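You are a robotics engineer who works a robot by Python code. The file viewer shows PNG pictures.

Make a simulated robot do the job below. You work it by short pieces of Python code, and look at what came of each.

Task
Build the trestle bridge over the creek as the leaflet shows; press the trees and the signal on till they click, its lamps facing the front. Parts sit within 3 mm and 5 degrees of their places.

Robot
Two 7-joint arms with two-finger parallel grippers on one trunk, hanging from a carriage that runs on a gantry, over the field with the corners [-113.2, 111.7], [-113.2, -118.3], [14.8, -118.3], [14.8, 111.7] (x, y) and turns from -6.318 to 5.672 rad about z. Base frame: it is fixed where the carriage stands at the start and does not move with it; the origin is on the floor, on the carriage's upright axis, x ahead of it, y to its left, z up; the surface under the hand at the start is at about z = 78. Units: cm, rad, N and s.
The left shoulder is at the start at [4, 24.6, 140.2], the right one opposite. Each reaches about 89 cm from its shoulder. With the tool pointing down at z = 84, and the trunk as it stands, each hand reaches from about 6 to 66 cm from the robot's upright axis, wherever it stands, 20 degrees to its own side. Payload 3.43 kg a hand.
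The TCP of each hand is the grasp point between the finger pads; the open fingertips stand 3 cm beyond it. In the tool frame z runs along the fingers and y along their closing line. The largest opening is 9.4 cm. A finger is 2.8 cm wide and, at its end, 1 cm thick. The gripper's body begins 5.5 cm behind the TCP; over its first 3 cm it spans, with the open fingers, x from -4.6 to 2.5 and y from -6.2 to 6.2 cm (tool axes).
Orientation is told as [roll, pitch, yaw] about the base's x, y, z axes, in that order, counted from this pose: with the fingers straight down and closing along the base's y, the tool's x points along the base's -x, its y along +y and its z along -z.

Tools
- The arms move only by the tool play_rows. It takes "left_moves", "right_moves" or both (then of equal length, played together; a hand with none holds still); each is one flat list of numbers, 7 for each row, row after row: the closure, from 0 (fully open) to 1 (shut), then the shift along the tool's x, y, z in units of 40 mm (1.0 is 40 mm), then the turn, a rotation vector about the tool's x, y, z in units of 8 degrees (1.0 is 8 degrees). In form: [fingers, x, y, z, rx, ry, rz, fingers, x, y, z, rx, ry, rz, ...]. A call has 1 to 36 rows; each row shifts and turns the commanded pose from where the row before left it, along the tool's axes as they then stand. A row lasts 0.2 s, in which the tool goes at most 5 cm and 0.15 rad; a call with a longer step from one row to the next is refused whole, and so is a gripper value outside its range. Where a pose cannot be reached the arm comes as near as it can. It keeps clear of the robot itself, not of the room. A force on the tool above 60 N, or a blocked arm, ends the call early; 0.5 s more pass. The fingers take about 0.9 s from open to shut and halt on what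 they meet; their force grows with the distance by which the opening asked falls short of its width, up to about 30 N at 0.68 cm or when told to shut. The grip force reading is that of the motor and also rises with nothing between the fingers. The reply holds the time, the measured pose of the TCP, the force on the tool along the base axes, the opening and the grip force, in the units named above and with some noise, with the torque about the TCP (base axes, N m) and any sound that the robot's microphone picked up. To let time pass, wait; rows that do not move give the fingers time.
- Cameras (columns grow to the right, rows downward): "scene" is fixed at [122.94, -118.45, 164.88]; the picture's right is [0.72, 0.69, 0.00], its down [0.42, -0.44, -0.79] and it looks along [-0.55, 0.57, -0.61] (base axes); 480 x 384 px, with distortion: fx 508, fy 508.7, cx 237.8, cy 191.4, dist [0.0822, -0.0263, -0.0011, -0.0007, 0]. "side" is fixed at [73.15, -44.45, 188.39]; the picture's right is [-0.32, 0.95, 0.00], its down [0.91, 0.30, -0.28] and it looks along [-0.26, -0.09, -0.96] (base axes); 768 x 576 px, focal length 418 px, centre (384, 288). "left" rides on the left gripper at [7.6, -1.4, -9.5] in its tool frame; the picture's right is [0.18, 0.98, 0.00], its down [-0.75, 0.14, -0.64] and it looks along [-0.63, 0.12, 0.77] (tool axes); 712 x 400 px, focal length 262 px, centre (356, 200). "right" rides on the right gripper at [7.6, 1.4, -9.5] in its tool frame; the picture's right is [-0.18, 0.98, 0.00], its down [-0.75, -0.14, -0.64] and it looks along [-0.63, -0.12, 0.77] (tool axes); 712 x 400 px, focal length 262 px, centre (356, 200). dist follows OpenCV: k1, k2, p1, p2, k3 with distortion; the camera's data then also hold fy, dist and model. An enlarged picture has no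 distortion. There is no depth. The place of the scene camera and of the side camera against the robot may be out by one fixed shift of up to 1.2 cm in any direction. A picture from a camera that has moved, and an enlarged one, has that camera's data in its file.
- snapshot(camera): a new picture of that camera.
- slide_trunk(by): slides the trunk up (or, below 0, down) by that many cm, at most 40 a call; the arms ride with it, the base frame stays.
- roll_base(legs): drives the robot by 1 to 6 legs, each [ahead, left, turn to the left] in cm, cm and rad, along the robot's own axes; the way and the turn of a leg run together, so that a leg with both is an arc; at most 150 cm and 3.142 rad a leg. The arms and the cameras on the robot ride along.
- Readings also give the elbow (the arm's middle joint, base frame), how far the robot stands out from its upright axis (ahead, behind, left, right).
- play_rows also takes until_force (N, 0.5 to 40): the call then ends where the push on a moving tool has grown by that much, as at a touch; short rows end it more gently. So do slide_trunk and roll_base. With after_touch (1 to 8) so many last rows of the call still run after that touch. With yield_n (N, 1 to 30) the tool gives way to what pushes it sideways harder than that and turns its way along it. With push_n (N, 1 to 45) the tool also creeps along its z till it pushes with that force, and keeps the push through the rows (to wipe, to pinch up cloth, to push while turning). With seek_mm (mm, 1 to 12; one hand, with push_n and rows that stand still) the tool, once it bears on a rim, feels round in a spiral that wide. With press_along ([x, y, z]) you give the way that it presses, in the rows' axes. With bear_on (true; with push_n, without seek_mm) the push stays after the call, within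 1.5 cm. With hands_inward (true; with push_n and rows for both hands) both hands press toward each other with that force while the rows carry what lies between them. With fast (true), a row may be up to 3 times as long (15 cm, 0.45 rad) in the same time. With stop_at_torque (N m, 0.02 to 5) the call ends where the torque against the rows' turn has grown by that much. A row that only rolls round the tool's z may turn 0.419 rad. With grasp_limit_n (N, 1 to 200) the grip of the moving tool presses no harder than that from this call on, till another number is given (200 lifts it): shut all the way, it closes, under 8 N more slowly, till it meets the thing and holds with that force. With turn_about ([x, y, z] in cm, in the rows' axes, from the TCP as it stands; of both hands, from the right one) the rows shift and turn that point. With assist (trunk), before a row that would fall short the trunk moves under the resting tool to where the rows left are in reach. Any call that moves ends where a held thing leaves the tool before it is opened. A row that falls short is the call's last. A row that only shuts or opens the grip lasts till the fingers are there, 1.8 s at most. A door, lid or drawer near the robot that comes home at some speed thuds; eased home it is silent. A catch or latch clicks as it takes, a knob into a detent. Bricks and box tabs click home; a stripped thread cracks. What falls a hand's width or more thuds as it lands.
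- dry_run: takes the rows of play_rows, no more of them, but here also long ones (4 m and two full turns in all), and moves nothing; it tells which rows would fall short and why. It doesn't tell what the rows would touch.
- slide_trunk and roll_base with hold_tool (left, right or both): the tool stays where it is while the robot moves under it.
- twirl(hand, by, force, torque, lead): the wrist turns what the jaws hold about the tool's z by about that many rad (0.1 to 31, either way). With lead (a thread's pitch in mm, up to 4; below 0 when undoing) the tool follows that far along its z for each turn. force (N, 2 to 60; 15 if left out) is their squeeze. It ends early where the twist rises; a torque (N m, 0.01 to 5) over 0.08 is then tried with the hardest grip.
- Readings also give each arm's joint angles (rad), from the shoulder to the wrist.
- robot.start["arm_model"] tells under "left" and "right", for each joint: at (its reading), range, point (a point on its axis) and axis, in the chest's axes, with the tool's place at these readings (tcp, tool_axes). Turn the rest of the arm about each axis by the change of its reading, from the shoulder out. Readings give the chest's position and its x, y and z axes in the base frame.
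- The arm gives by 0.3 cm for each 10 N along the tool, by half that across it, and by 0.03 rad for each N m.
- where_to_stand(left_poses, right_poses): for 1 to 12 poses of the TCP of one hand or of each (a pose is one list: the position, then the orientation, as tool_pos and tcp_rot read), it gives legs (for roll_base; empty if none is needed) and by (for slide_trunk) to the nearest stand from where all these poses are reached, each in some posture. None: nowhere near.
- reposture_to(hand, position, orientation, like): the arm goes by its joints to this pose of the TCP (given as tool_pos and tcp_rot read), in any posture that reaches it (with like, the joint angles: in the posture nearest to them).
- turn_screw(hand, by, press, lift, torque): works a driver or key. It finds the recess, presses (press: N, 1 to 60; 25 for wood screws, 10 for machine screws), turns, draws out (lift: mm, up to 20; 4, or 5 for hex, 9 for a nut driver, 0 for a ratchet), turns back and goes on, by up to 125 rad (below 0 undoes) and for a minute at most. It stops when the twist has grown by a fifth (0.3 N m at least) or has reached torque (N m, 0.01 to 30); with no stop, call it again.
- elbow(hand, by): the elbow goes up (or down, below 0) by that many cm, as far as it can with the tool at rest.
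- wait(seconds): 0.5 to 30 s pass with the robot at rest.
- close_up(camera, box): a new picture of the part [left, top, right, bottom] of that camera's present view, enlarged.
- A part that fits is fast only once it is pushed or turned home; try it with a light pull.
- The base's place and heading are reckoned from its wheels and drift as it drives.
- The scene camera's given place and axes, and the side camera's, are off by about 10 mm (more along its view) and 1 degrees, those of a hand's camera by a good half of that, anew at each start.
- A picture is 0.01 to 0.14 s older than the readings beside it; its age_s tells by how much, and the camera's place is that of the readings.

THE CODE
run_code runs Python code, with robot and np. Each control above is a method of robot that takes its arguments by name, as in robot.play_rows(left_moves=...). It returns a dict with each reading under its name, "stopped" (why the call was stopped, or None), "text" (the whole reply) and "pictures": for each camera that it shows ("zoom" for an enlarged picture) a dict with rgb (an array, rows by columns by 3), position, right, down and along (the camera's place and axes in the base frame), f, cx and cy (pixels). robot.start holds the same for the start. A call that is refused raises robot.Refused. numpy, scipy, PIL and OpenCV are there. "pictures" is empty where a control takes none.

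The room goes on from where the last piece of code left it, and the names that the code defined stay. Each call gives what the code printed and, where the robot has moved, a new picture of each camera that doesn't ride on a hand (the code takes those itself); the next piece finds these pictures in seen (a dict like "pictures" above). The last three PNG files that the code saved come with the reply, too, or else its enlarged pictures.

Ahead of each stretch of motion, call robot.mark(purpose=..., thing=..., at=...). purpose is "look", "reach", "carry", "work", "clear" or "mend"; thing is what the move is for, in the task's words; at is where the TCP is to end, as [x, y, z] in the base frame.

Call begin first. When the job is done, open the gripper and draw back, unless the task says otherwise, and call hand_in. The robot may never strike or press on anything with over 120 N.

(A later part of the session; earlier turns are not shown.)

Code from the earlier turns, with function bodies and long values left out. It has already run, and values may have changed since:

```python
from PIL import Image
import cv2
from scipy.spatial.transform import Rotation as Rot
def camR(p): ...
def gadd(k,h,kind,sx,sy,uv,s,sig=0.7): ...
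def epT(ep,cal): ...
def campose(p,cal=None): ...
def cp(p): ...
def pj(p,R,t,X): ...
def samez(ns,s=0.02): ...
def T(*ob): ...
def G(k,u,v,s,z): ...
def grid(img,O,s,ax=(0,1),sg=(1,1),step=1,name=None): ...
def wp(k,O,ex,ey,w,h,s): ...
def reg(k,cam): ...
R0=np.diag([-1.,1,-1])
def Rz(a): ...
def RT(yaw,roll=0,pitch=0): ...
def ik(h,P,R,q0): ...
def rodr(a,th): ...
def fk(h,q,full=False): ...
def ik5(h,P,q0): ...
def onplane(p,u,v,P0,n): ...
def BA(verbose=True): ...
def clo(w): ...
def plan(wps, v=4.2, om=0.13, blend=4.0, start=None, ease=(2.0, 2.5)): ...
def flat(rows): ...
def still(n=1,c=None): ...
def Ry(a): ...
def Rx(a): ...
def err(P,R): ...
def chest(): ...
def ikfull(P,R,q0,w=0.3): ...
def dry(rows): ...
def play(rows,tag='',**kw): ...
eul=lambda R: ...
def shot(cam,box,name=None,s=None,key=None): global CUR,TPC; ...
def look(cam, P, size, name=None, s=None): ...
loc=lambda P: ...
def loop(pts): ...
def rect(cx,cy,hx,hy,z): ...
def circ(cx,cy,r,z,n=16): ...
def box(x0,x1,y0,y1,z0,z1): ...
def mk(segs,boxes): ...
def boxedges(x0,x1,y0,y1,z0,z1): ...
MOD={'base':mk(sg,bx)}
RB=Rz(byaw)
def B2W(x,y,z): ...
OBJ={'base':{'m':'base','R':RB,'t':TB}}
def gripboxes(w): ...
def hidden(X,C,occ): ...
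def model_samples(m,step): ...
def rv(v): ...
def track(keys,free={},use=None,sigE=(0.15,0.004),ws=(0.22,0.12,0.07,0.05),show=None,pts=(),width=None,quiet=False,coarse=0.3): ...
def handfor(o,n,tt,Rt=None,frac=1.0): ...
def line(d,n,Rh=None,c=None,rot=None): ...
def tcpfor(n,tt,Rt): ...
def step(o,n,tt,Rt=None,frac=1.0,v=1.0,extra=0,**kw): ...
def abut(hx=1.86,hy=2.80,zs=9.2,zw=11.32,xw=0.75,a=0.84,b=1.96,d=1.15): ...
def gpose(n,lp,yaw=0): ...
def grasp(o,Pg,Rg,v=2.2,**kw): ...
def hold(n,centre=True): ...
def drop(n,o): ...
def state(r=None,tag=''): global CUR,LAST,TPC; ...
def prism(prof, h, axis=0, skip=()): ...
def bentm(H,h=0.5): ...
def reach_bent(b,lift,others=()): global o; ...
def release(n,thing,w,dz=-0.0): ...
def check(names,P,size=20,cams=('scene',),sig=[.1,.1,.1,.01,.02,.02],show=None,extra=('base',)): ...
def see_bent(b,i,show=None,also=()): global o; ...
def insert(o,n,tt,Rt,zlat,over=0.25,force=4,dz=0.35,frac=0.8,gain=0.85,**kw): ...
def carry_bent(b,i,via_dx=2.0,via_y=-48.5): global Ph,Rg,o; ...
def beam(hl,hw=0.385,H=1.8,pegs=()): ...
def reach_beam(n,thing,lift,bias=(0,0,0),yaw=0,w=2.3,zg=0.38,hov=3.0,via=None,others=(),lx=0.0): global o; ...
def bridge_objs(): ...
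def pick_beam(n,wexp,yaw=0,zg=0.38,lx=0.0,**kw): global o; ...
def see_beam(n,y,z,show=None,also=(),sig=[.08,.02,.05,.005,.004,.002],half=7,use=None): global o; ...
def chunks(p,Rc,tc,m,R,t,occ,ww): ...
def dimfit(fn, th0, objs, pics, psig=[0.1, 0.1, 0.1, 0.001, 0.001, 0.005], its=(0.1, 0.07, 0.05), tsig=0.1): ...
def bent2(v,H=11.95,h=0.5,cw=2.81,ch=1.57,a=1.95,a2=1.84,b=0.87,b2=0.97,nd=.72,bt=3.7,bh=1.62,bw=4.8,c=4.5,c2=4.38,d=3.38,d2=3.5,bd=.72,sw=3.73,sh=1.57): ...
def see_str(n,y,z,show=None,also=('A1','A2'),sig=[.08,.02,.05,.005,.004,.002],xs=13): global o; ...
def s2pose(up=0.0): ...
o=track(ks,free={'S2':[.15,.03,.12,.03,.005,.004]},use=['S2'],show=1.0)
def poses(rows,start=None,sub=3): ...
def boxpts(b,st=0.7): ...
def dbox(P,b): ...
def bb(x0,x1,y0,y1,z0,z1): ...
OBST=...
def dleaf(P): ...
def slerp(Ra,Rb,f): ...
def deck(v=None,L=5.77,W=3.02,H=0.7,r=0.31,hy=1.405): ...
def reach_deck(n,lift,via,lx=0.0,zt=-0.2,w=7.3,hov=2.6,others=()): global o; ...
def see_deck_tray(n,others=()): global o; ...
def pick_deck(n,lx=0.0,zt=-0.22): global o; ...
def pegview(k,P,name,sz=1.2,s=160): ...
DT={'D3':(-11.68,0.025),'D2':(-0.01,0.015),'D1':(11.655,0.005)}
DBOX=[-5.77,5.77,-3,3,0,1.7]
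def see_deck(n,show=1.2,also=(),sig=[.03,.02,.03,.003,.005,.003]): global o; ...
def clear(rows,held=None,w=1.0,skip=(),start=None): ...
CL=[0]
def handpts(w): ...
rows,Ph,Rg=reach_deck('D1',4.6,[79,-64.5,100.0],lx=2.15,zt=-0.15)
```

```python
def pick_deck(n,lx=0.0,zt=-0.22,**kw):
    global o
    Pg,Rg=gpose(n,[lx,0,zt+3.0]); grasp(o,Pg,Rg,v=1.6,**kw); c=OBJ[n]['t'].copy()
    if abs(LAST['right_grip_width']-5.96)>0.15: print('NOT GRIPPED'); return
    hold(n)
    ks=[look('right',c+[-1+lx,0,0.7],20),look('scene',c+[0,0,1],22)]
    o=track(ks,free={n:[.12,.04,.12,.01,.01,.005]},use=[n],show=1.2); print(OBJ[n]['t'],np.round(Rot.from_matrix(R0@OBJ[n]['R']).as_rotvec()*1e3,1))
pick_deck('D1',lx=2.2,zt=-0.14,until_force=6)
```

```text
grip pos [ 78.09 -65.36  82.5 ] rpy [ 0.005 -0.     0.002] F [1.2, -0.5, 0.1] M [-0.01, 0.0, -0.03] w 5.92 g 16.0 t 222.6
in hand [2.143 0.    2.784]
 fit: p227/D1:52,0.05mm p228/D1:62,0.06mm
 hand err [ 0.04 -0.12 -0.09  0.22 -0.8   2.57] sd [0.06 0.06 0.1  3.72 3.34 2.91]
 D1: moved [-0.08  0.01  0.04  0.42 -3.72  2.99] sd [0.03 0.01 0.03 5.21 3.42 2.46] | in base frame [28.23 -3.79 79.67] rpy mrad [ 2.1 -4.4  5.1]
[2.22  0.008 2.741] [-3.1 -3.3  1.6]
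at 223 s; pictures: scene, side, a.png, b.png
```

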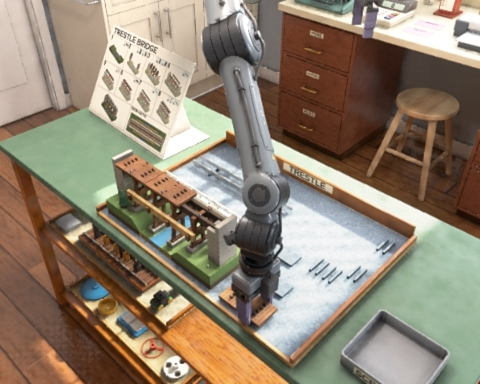

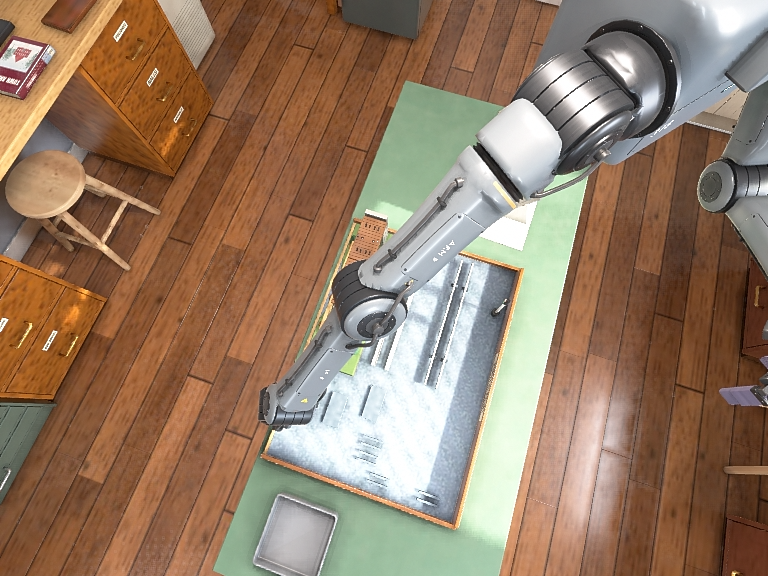

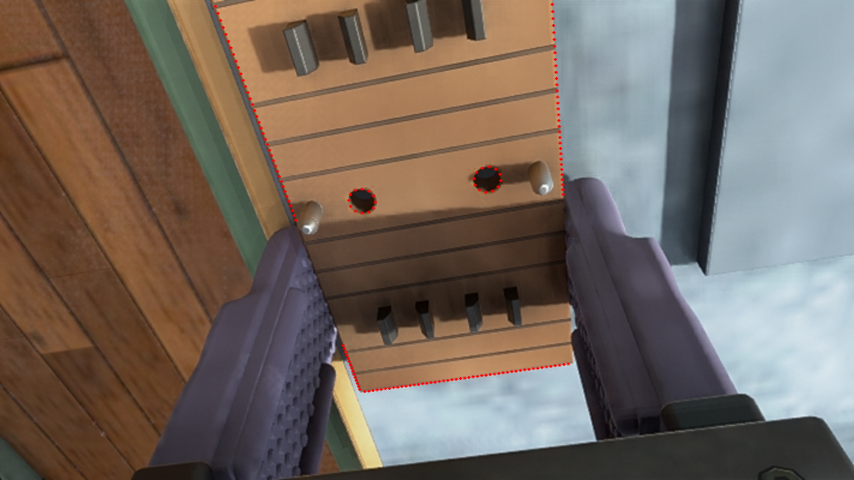

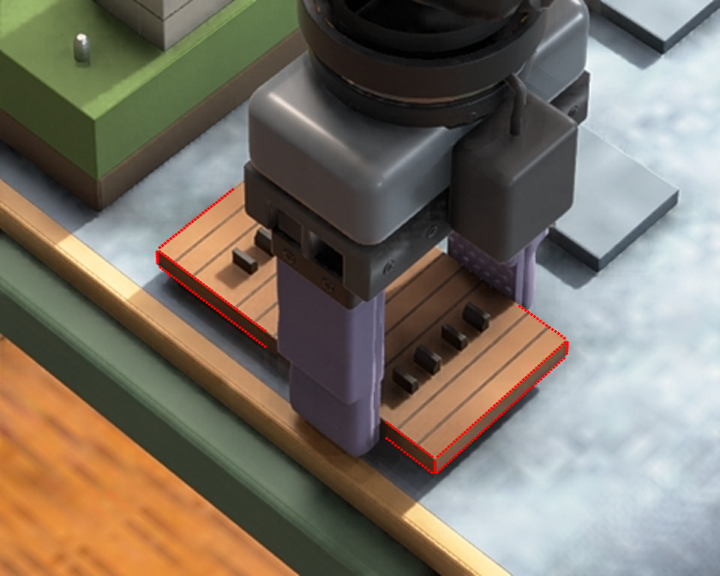

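```python
DT['D1']=(11.67,0.02)
Ph,Rh=tcpfor('D1',B2W(DT['D1'][0]+0.08,DT['D1'][1]+0.10,95.35),RB@Rz(0.003))
wps=[(CUR[0]+[0.3,0,6],),([77.8,-64,100.6],Rh),(Ph+[1.0,0,2.0],),(Ph,)]
rows=plan(wps,blend=[3,4,1.8],v=3.6,ease=(3,2.5)); print(len(rows)); clear(rows,('D1',DBOX),w=6,skip=('caps','decks'))
ps=poses(rows,o['hand']); X=boxpts(DBOX,0.5)@OBJ['D1']['R'].T+OBJ['D1']['t']; dd=[round(float(dbox(X@R.T+p,OBST['A2']).min()),1) for p,R in ps[::3]]; print(dd)
assert min(dd[:-2])>1.0
robot.mark(purpose='carry',thing='deck panel',at=(Ph-[0,0,2.3]).round(1).tolist())
play(rows); err(Ph,Rh); print(LAST['right_joint angles'])
see_deck('D1',also=('D2','S1','S2'))
```

```text
13
hand {'A2': (0.4, 13.0)}
D1 {'A2': (0.5, 13.0)}
[4.3, 4.2, 4.1, 4.2, 4.2, 4.0, 3.8, 3.2, 2.8, 2.7, 2.6, 2.4, 1.0, 0.5]
 pos [ 61.59 -61.4   98.05] rpy [-0.001  0.007  0.003] F [-0.5, -1.1, -0.2] M [-0.02, -0.03, 0.01] w 5.91 g 16.4 t 225.4
  err pos [-0.055  0.19  -0.032] rot mrad [-4.3  3.2  0.1]
[-0.731, 1.852, -1.168, 1.827, 0.337, -0.028, 2.566]
 fit: p229/A2:12,0.06mm p229/B4:15,0.14mm p229/G2:11,0.10mm p229/D1:65,0.12mm p230/base:70,0.07mm p230/A2:81,0.16mm p230/B1:10,0.07mm p230/B3:62,0.12mm p230/B4:66,0.13mm p230/G1:64,0.22mm p230/S1:4,0.20mm p230/S2:35,0.12mm p230/D2:52,0.07mm p230/D1:78,0.09mm
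 hand err [ 0.12 -0.13 -0.03 -0.09  3.85  1.11] sd [0.02 0.02 0.02 2.04 2.69 2.06]
 D1: moved [-0.   -0.    0.04  1.96 -4.05  0.63] sd [0.01 0.01 0.02 2.6  2.84 1.71] | in base frame [11.79  0.16 95.34] rpy mrad [-2.4  3.1  4.8]
 D2: moved [ 0.01 -0.   -0.    0.81  0.16 -0.41] sd [0.02 0.01 0.01 1.83 0.97 1.77] | in base frame [ 0.02  0.07 93.02] rpy mrad [-0.6 -0.4  5.3]
 S1: moved [-0.    0.01  0.   -0.16 -0.29  1.45] sd [0.02 0.02 0.01 2.   0.97 1.61] | in base frame [-0.07  1.44 91.22] rpy mrad [3.8 1.1 1.8]
 S2: moved [ 0.    0.02  0.   -0.62 -0.36  1.9 ] sd [0.02 0.01 0.01 1.98 0.96 1.37] | in base frame [ 0.01 -1.39 91.23] rpy mrad [-1.8 -2.9 -0.3]
  off target [0.12 0.14]
at 225 s; pictures: scene, side, a.png, b.png
```

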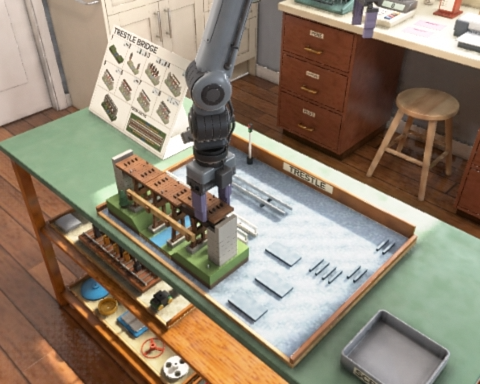

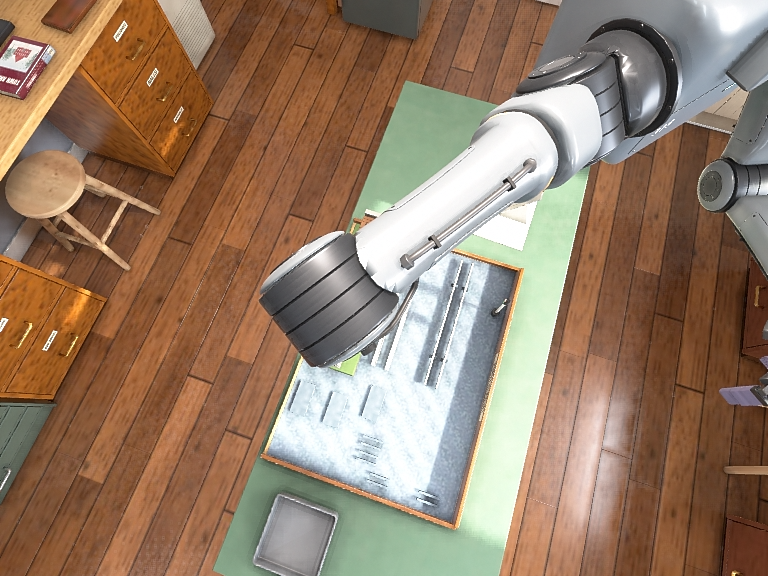

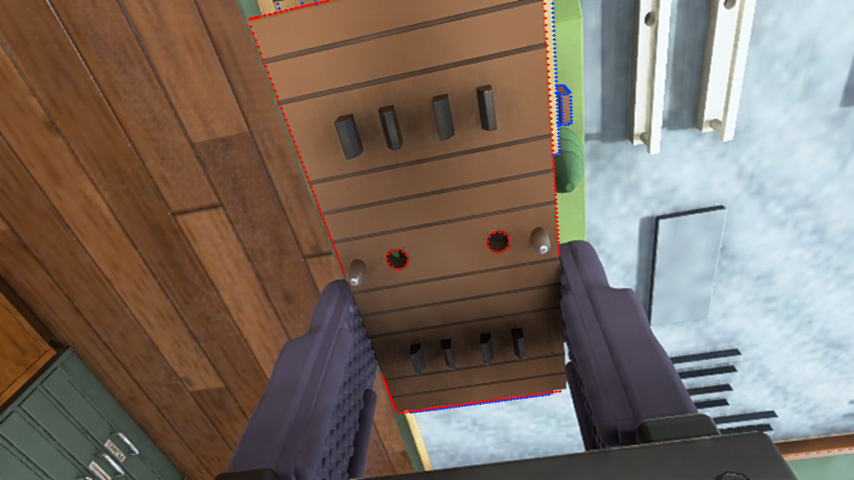

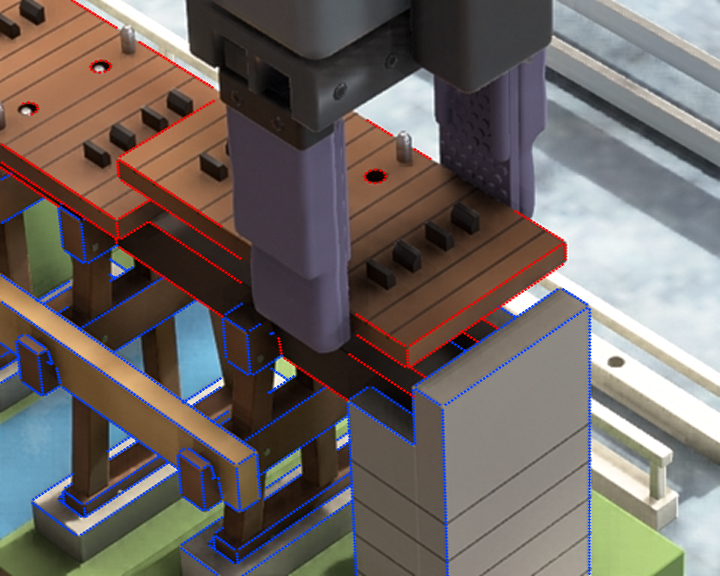

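```python
DT['D1']=(11.67,0.04)
r=step(o,'D1',B2W(DT['D1'][0]+0.02,DT['D1'][1]+0.02,93.95),RB@Rz(0.002),frac=0.6,v=0.6,until_force=2.5)
see_deck('D1')
```

```text
pos [ 61.49 -61.54  96.55] rpy [-0.001  0.006  0.   ] F [0.0, 0.5, 0.1] M [0.01, -0.01, 0.01] w 5.91 g 16.1 t 226.6
  asked [-0.11  -0.111 -1.391] [ 1.4 -1.8 -1.7] reported [-0.101 -0.142 -1.498] [-0.1 -0.3 -2.7] q [-0.728, 1.808, -1.147, 1.792, 0.309, -0.03, 2.553]
 fit: p231/A2:29,0.08mm p231/B4:15,0.20mm p231/G2:11,0.14mm p231/D2:5,0.05mm p231/D1:64,0.07mm p232/base:68,0.07mm p232/A2:73,0.21mm p232/B1:10,0.07mm p232/B3:61,0.12mm p232/B4:59,0.13mm p232/G1:64,0.23mm p232/S2:16,0.07mm p232/D2:45,0.05mm p232/D1:69,0.05mm
 hand err [ 0.03 -0.21  0.05  1.32  0.65  1.83] sd [0.01 0.01 0.01 2.05 2.6  1.71]
 D1: moved [-0.01 -0.02 -0.    0.63  4.45  0.91] sd [0.01 0.01 0.01 2.56 2.63 1.65] | in base frame [11.61 -0.07 93.91] rpy mrad [-0.5  4.   3.7]
  off target [-0.06 -0.11]
at 227 s; pictures: scene, side, a.png, b.png
```

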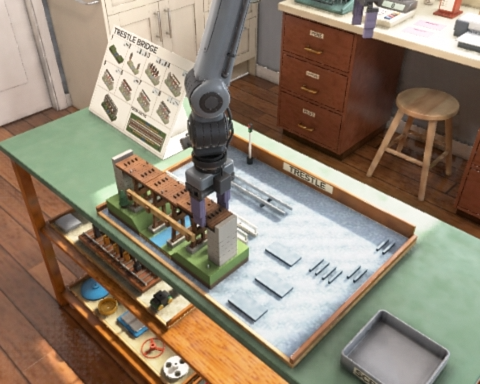

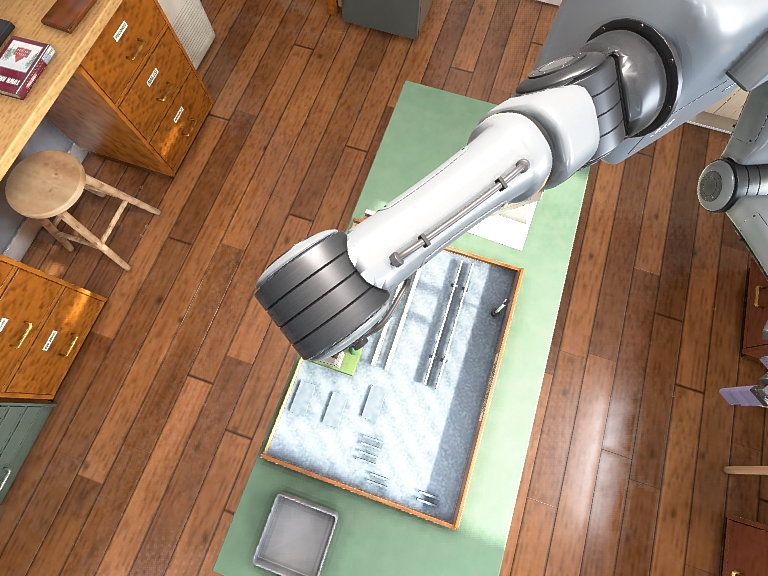

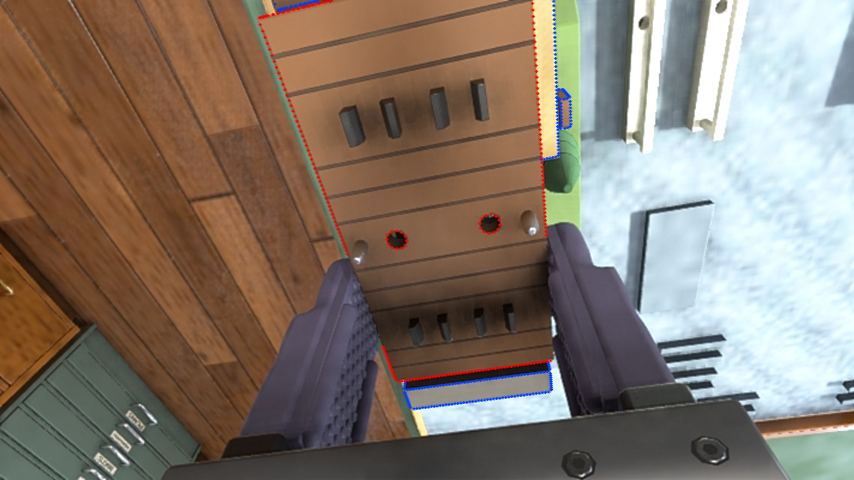

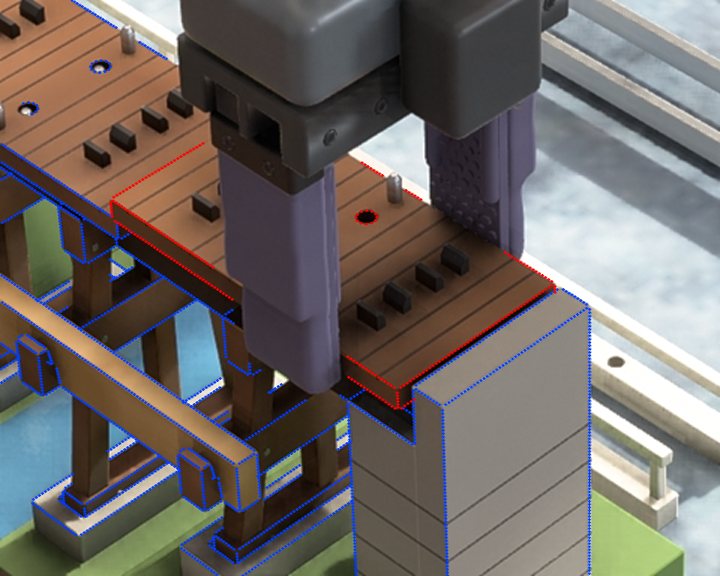

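```python
r=insert(o,'D1',B2W(DT['D1'][0]+0.01,DT['D1'][1],93.03),RB@Rz(0.002),93.83,force=4,gain=0.85,frac=0.6,dz=0.25)
see_deck('D1')
```

```text
aim [11.67  0.02]
insert pos [ 61.53 -61.55  95.81] rpy [ 0.    -0.005  0.003] F [0.5, -0.1, 0.2] M [0.04, 0.03, 0.04] w 5.91 g 15.9 t 228.5 | stopped in row 6 (right hand): the force on the tool changed by as much as was asked; the commanded pose now l
 fit: p233/A2:20,0.06mm p233/B4:20,0.19mm p233/G1:3,0.10mm p233/G2:11,0.19mm p233/D2:6,0.42mm p233/D1:60,0.05mm p234/base:67,0.06mm p234/A2:70,0.18mm p234/B1:10,0.07mm p234/B3:60,0.12mm p234/B4:56,0.12mm p234/G1:63,0.20mm p234/S2:15,0.04mm p234/D2:49,0.06mm p234/D1:56,0.06mm
 hand err [ 0.01 -0.08 -0.04 -0.14 -0.34 -0.73] sd [0.02 0.01 0.02 2.16 2.71 1.69]
 D1: moved [-0.    0.01 -0.01  0.74  3.22 -1.83] sd [0.01 0.01 0.01 2.61 2.63 1.66] | in base frame [11.66  0.07 93.05] rpy mrad [ 0.3 -4.6  2.1]
  off target [-0.01  0.03]
at 228 s; pictures: scene, side, a.png, b.png
```

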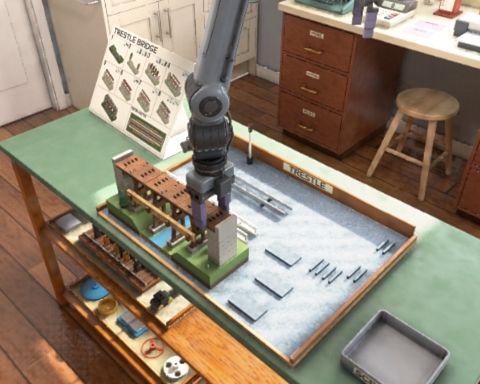

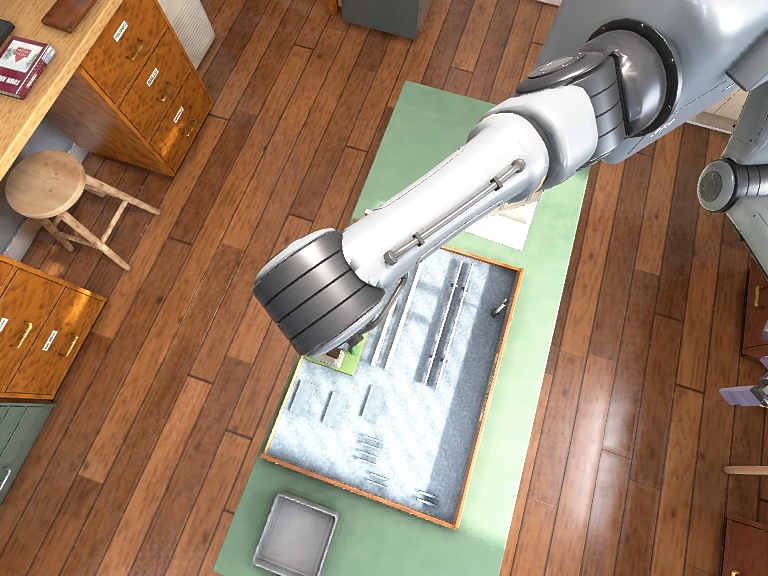

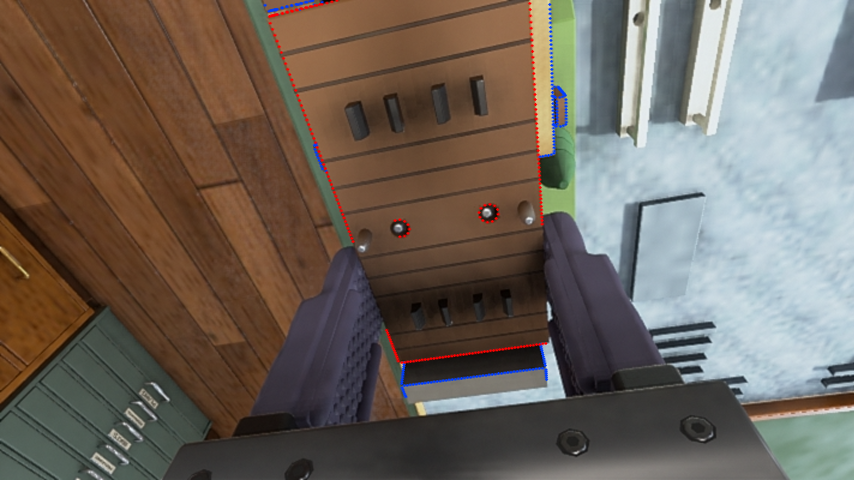

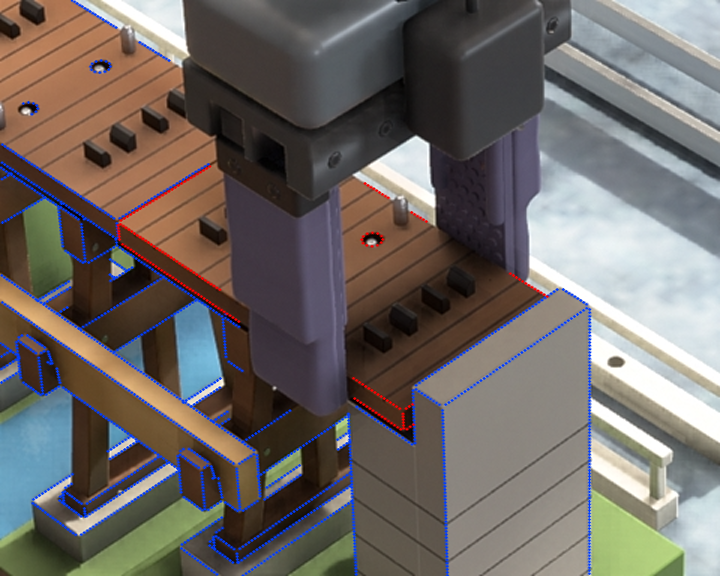

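```python
KRL=[look('scene',[33,-36.3,80.5],20,'a.png'),look('scene',[58,-36.3,80.5],20,'b.png'),look('side',[58,-36.3,80.5],26,'c.png'),look('side',[34,-36.3,80.5],26),look('scene',[45,-36.3,80.5],20)]; print(KRL)
```

```text
['p235', 'p236', 'p237', 'p238', 'p239']
at 228 s; pictures: a.png, b.png, c.png
```

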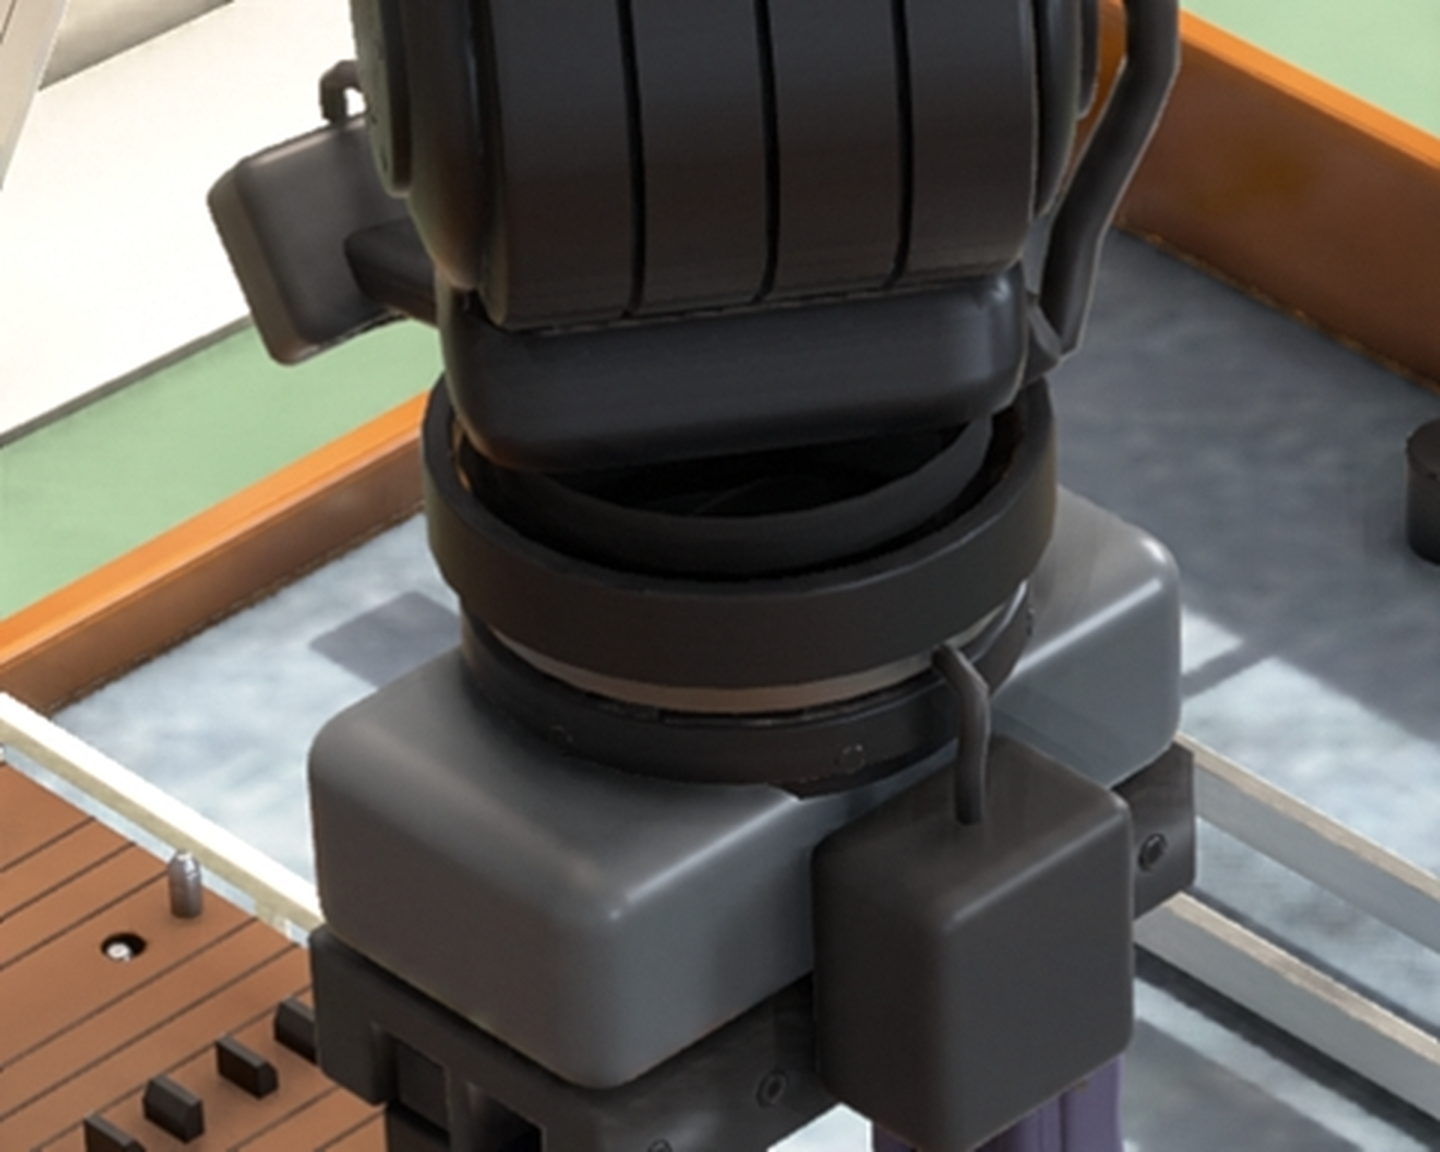

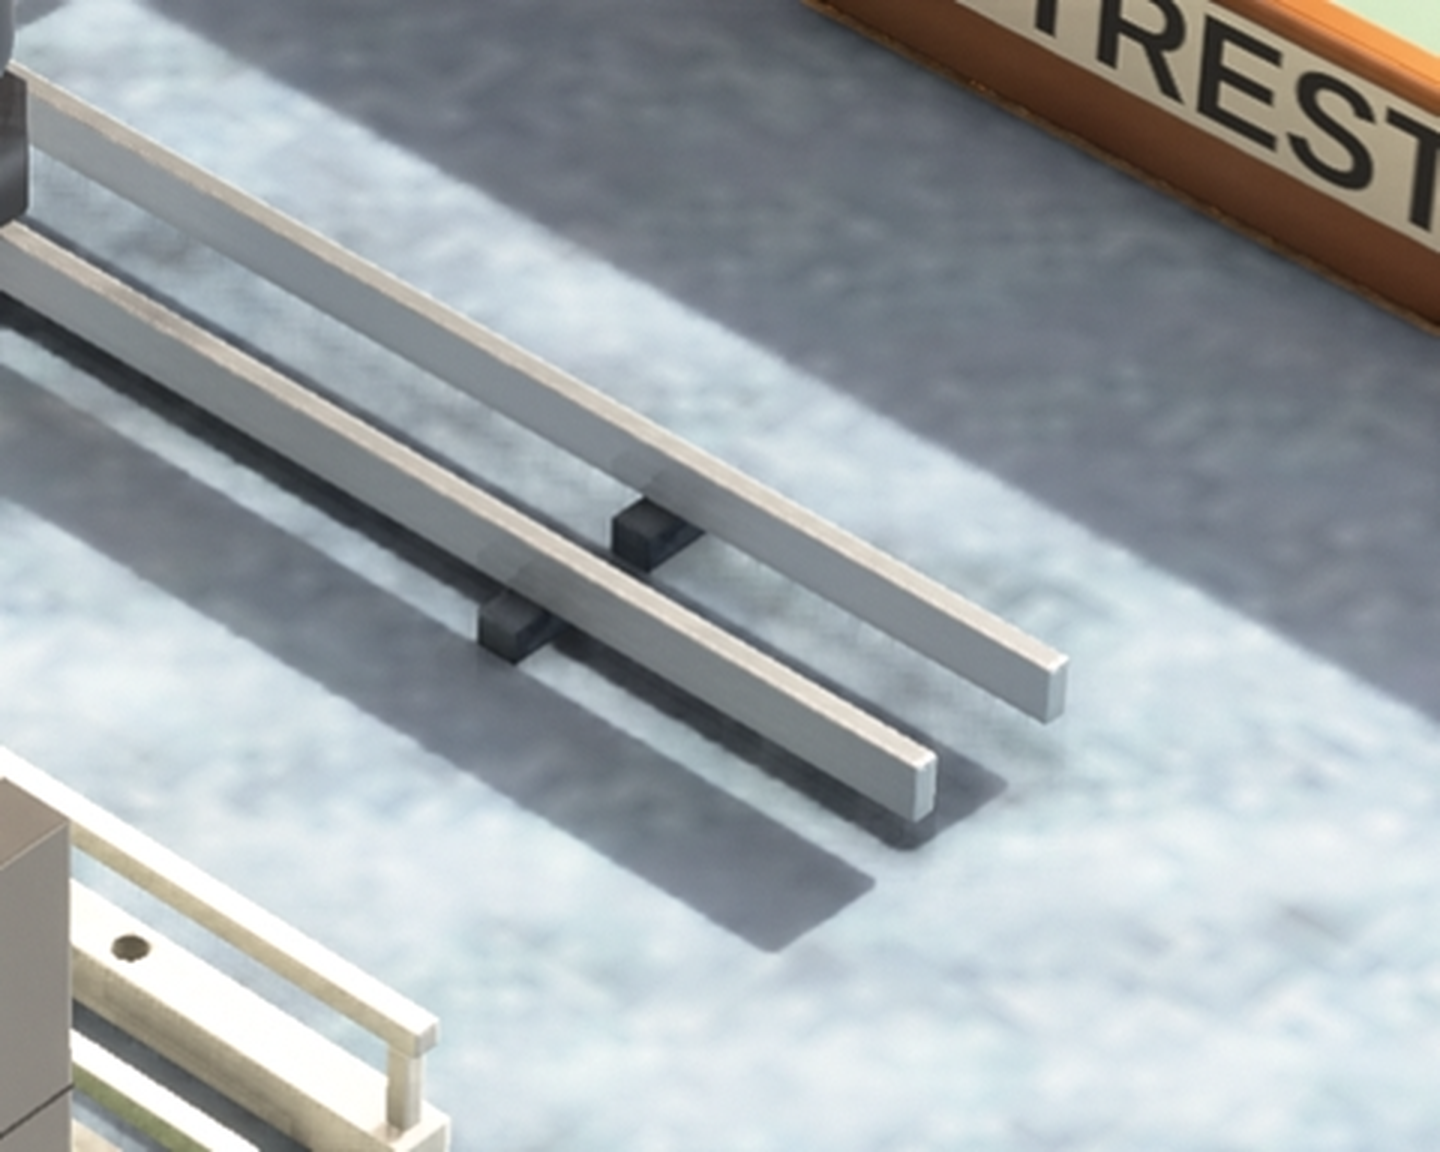

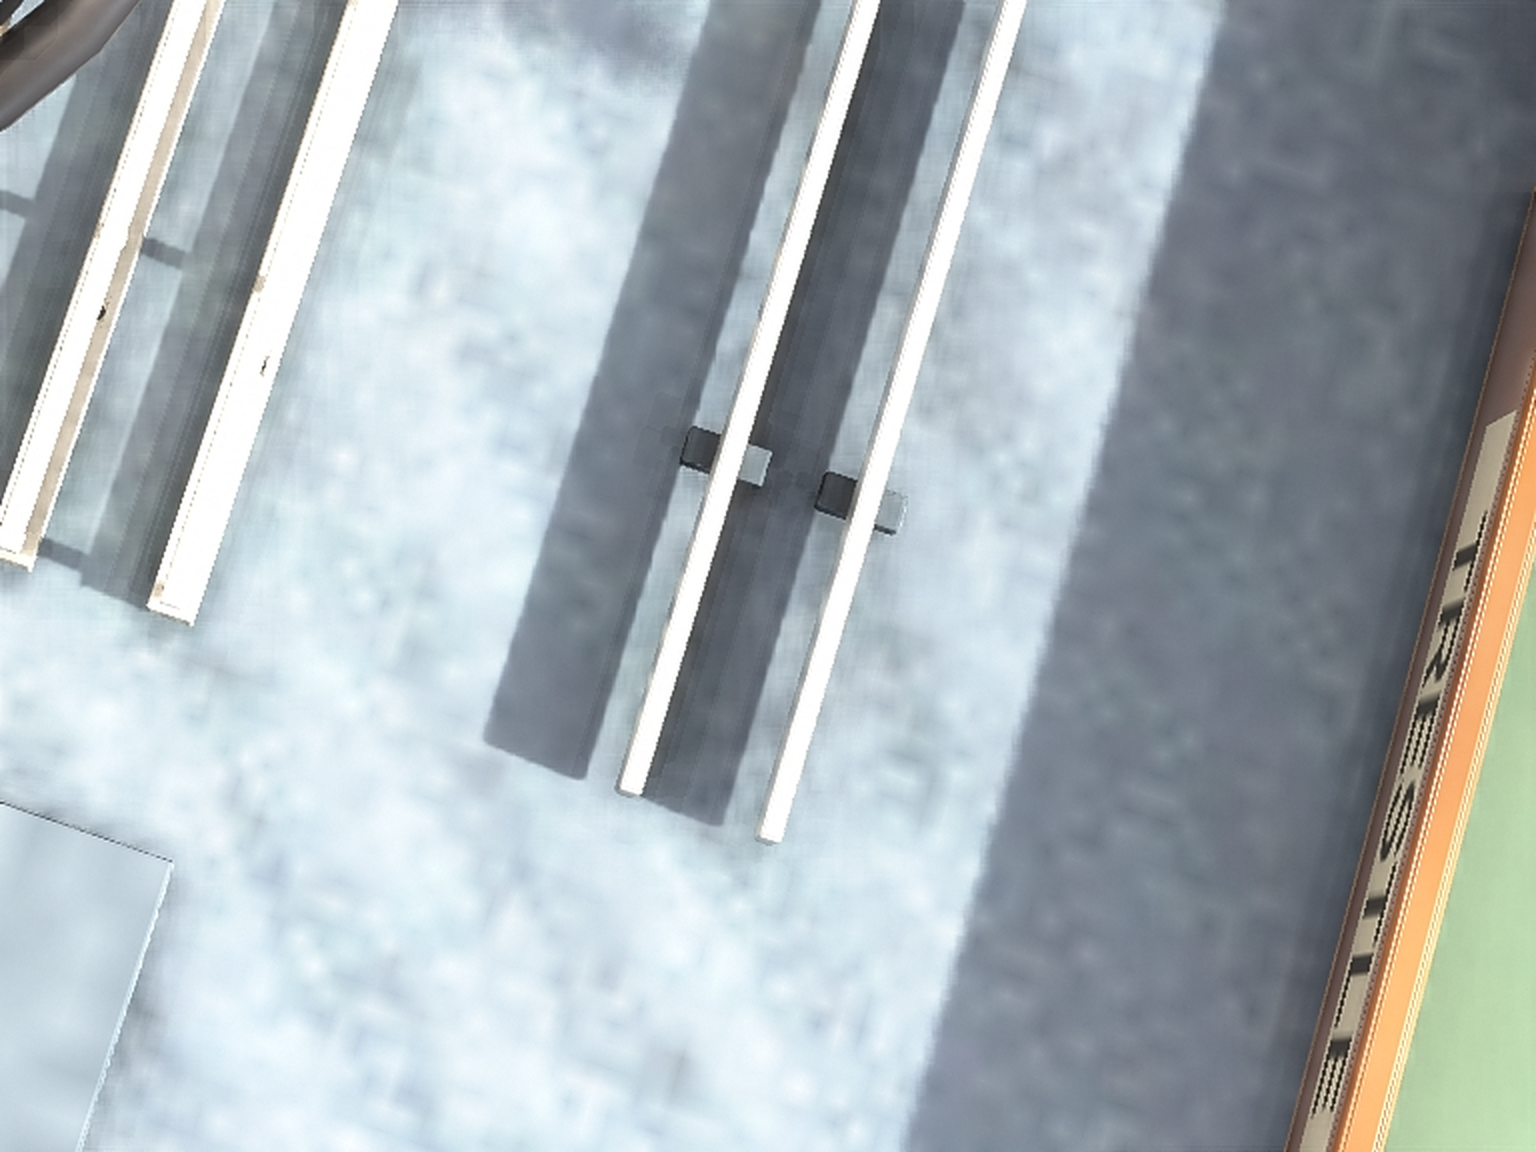

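```python
def rail(v=None,L=17.5,W=0.22,H=1.15): return mk(boxedges(-L,L,-W,W,0,H),[box(-L,L,-W,W,0,H)])
RP={'R1':np.array([45.7,-37.8,79.72]),'R2':np.array([45.7,-34.8,79.72])}
pics=[(k,['R1','R2'],0.7) for k in ['p172','p173','p236','p237','p238']]
thR=dimfit(rail,dict(L=17.5,W=0.22,H=1.15),{n:('d',np.eye(3),p) for n,p in RP.items()},pics,psig=[.1,.1,.1,.001,.001,.003])
MOD['rail']=rail(**thR)
for n,p in RP.items(): OBJ[n]={'m':'rail','R':np.eye(3),'t':p.copy()}
o_=track(['p236','p237','p238'],free={n:[.1,.1,.1,.001,.001,.003] for n in RP},use=list(RP),show=1.5)
print(OBJ['R1']['t'],OBJ['R2']['t'])
```

```text
cost/n 0.3152978553923173
cost/n 0.29320003082548624
cost/n 0.2952893600400566
{'L': 17.464, 'W': 0.221, 'H': 1.035}
{'R1': array([ 45.69, -37.76,  79.76]), 'R2': array([ 45.7 , -34.78,  79.79])}
 fit: p236/R1:98,0.03mm p236/R2:109,0.06mm p237/R1:95,0.24mm p237/R2:97,0.14mm p238/R1:106,0.20mm p238/R2:97,0.11mm
 hand err [0. 0. 0. 0. 0. 0.] sd [0.15 0.15 0.15 4.   4.   4.  ]
 R1: moved [-0.01  0.04  0.05  0.86 -0.23  0.66] sd [0.02 0.   0.01 0.99 0.77 0.34] | in base frame [-1.94 23.95 79.77] rpy mrad [ 0.9 -0.2 -0.7]
 R2: moved [ 0.01  0.02  0.08 -0.65 -0.41  0.67] sd [0.02 0.   0.01 0.99 0.76 0.33] | in base frame [-1.92 26.94 79.8 ] rpy mrad [-0.7 -0.4 -0.7]
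[ 45.69  -37.764  79.765] [ 45.71  -34.781  79.799]
at 228 s; pictures: a.png, b.png, c.png
```

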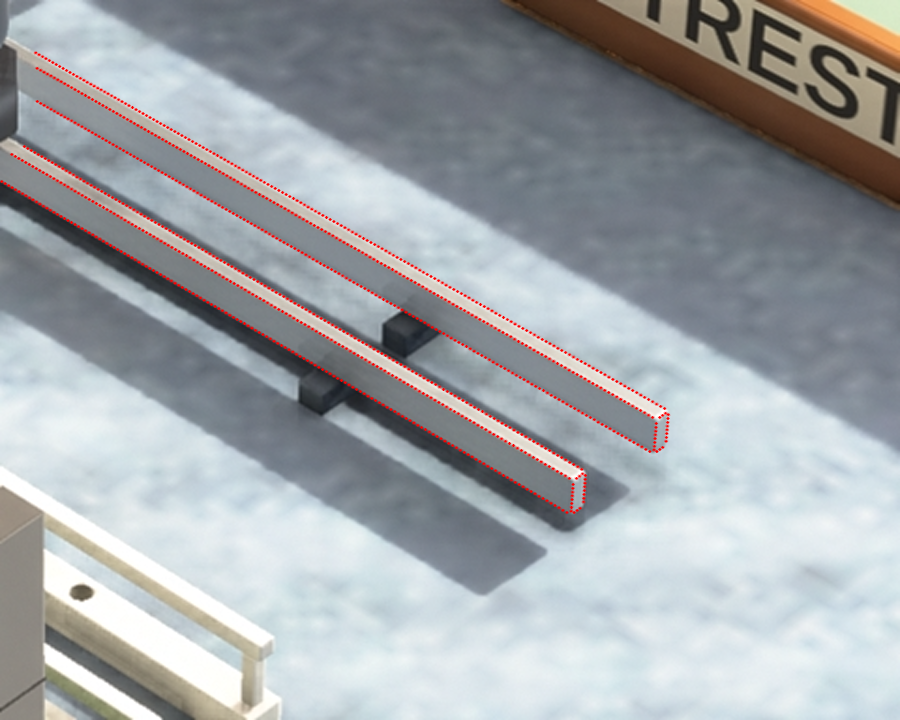

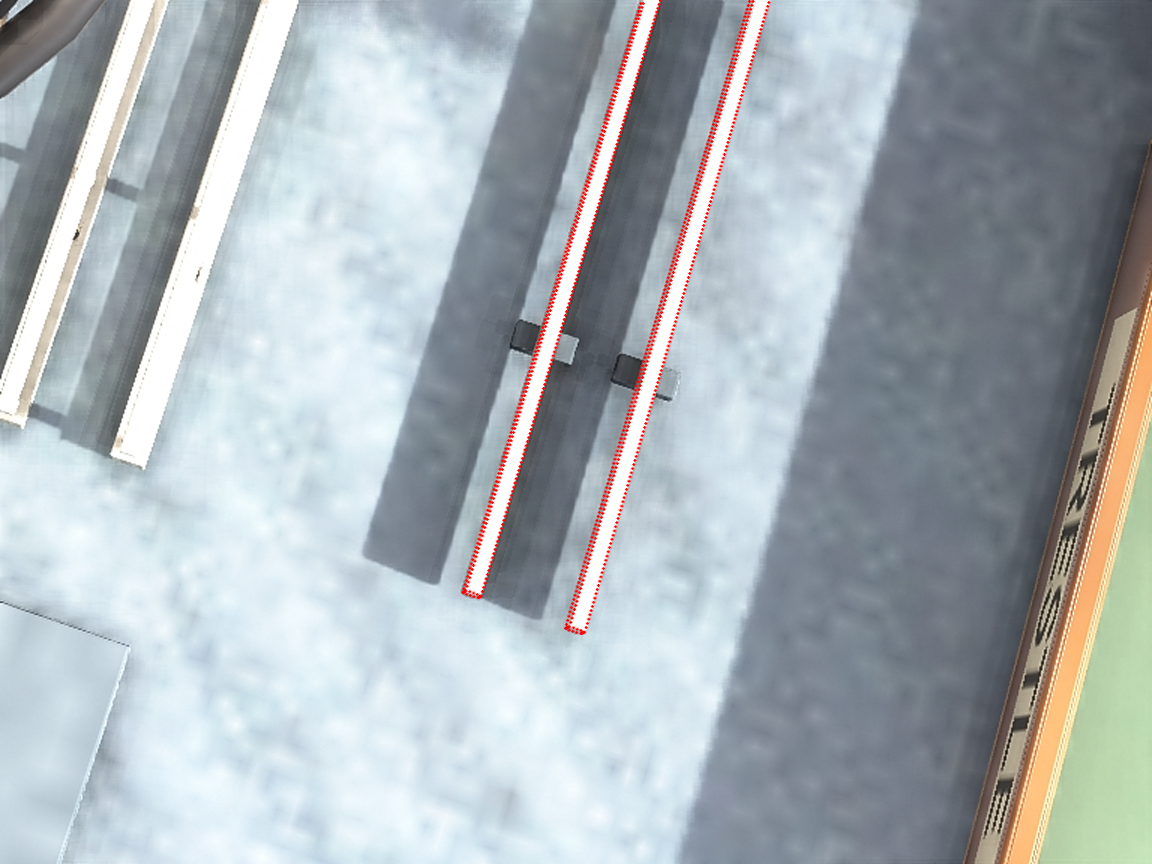

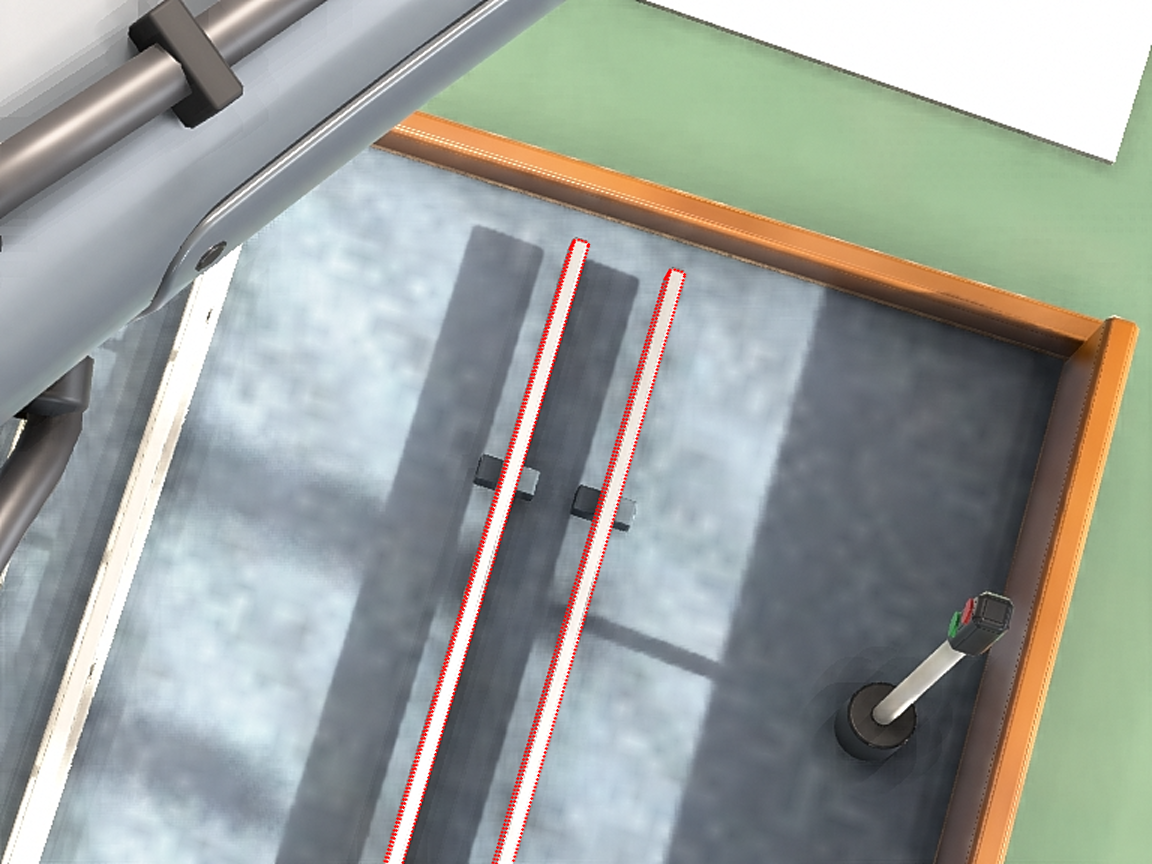

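```python
# D1 in the tray as seen from above (side camera) and from the scene camera
c=np.array([75.94,-65.52,79.71+0.734])
ims=[]
for k,cc in (('p195',np.array([71.5,-48.25,80.44])),):
    for z in (0,0.6):
        O=cc+[2.3,-2.9,z]; im=wp(k,O,[0,1,0],[1,0,0],5.8,2.0,220).copy()
        for y in np.arange(-2.5,2.6,0.5): cv2.line(im,(int((y+2.9)*220),0),(int((y+2.9)*220),25),(255,0,0),1)
        for x in (2.5,3,3.5,4): cv2.line(im,(0,int((x-2.3)*220)),(25,int((x-2.3)*220)),(255,0,0),1)
        ims.append(im)
Image.fromarray(np.vstack(ims)).save('a.png')
cc=np.array([75.93,-56.89,80.45]); ims=[]
for x in (3.3+0.42,):
    O=cc+[x,-2.9,1.2]; im=wp('p196',O,[0,1,0],[0,0,-1],5.8,1.6,220).copy()
    for y in np.arange(-2.5,2.6,0.5): cv2.line(im,(int((y+2.9)*220),im.shape[0]-25),(int((y+2.9)*220),im.shape[0]),(255,0,0),1)
    for z in (0,0.5,1): cv2.line(im,(0,int((1.2-z)*220)),(25,int((1.2-z)*220)),(255,0,0),1)
    ims.append(im)
Image.fromarray(np.vstack(ims)).save('b.png')
k=shot('right',[280,60,440,150],'c.png')
```

```text
at 228 s; pictures: a.png, b.png, c.png
```

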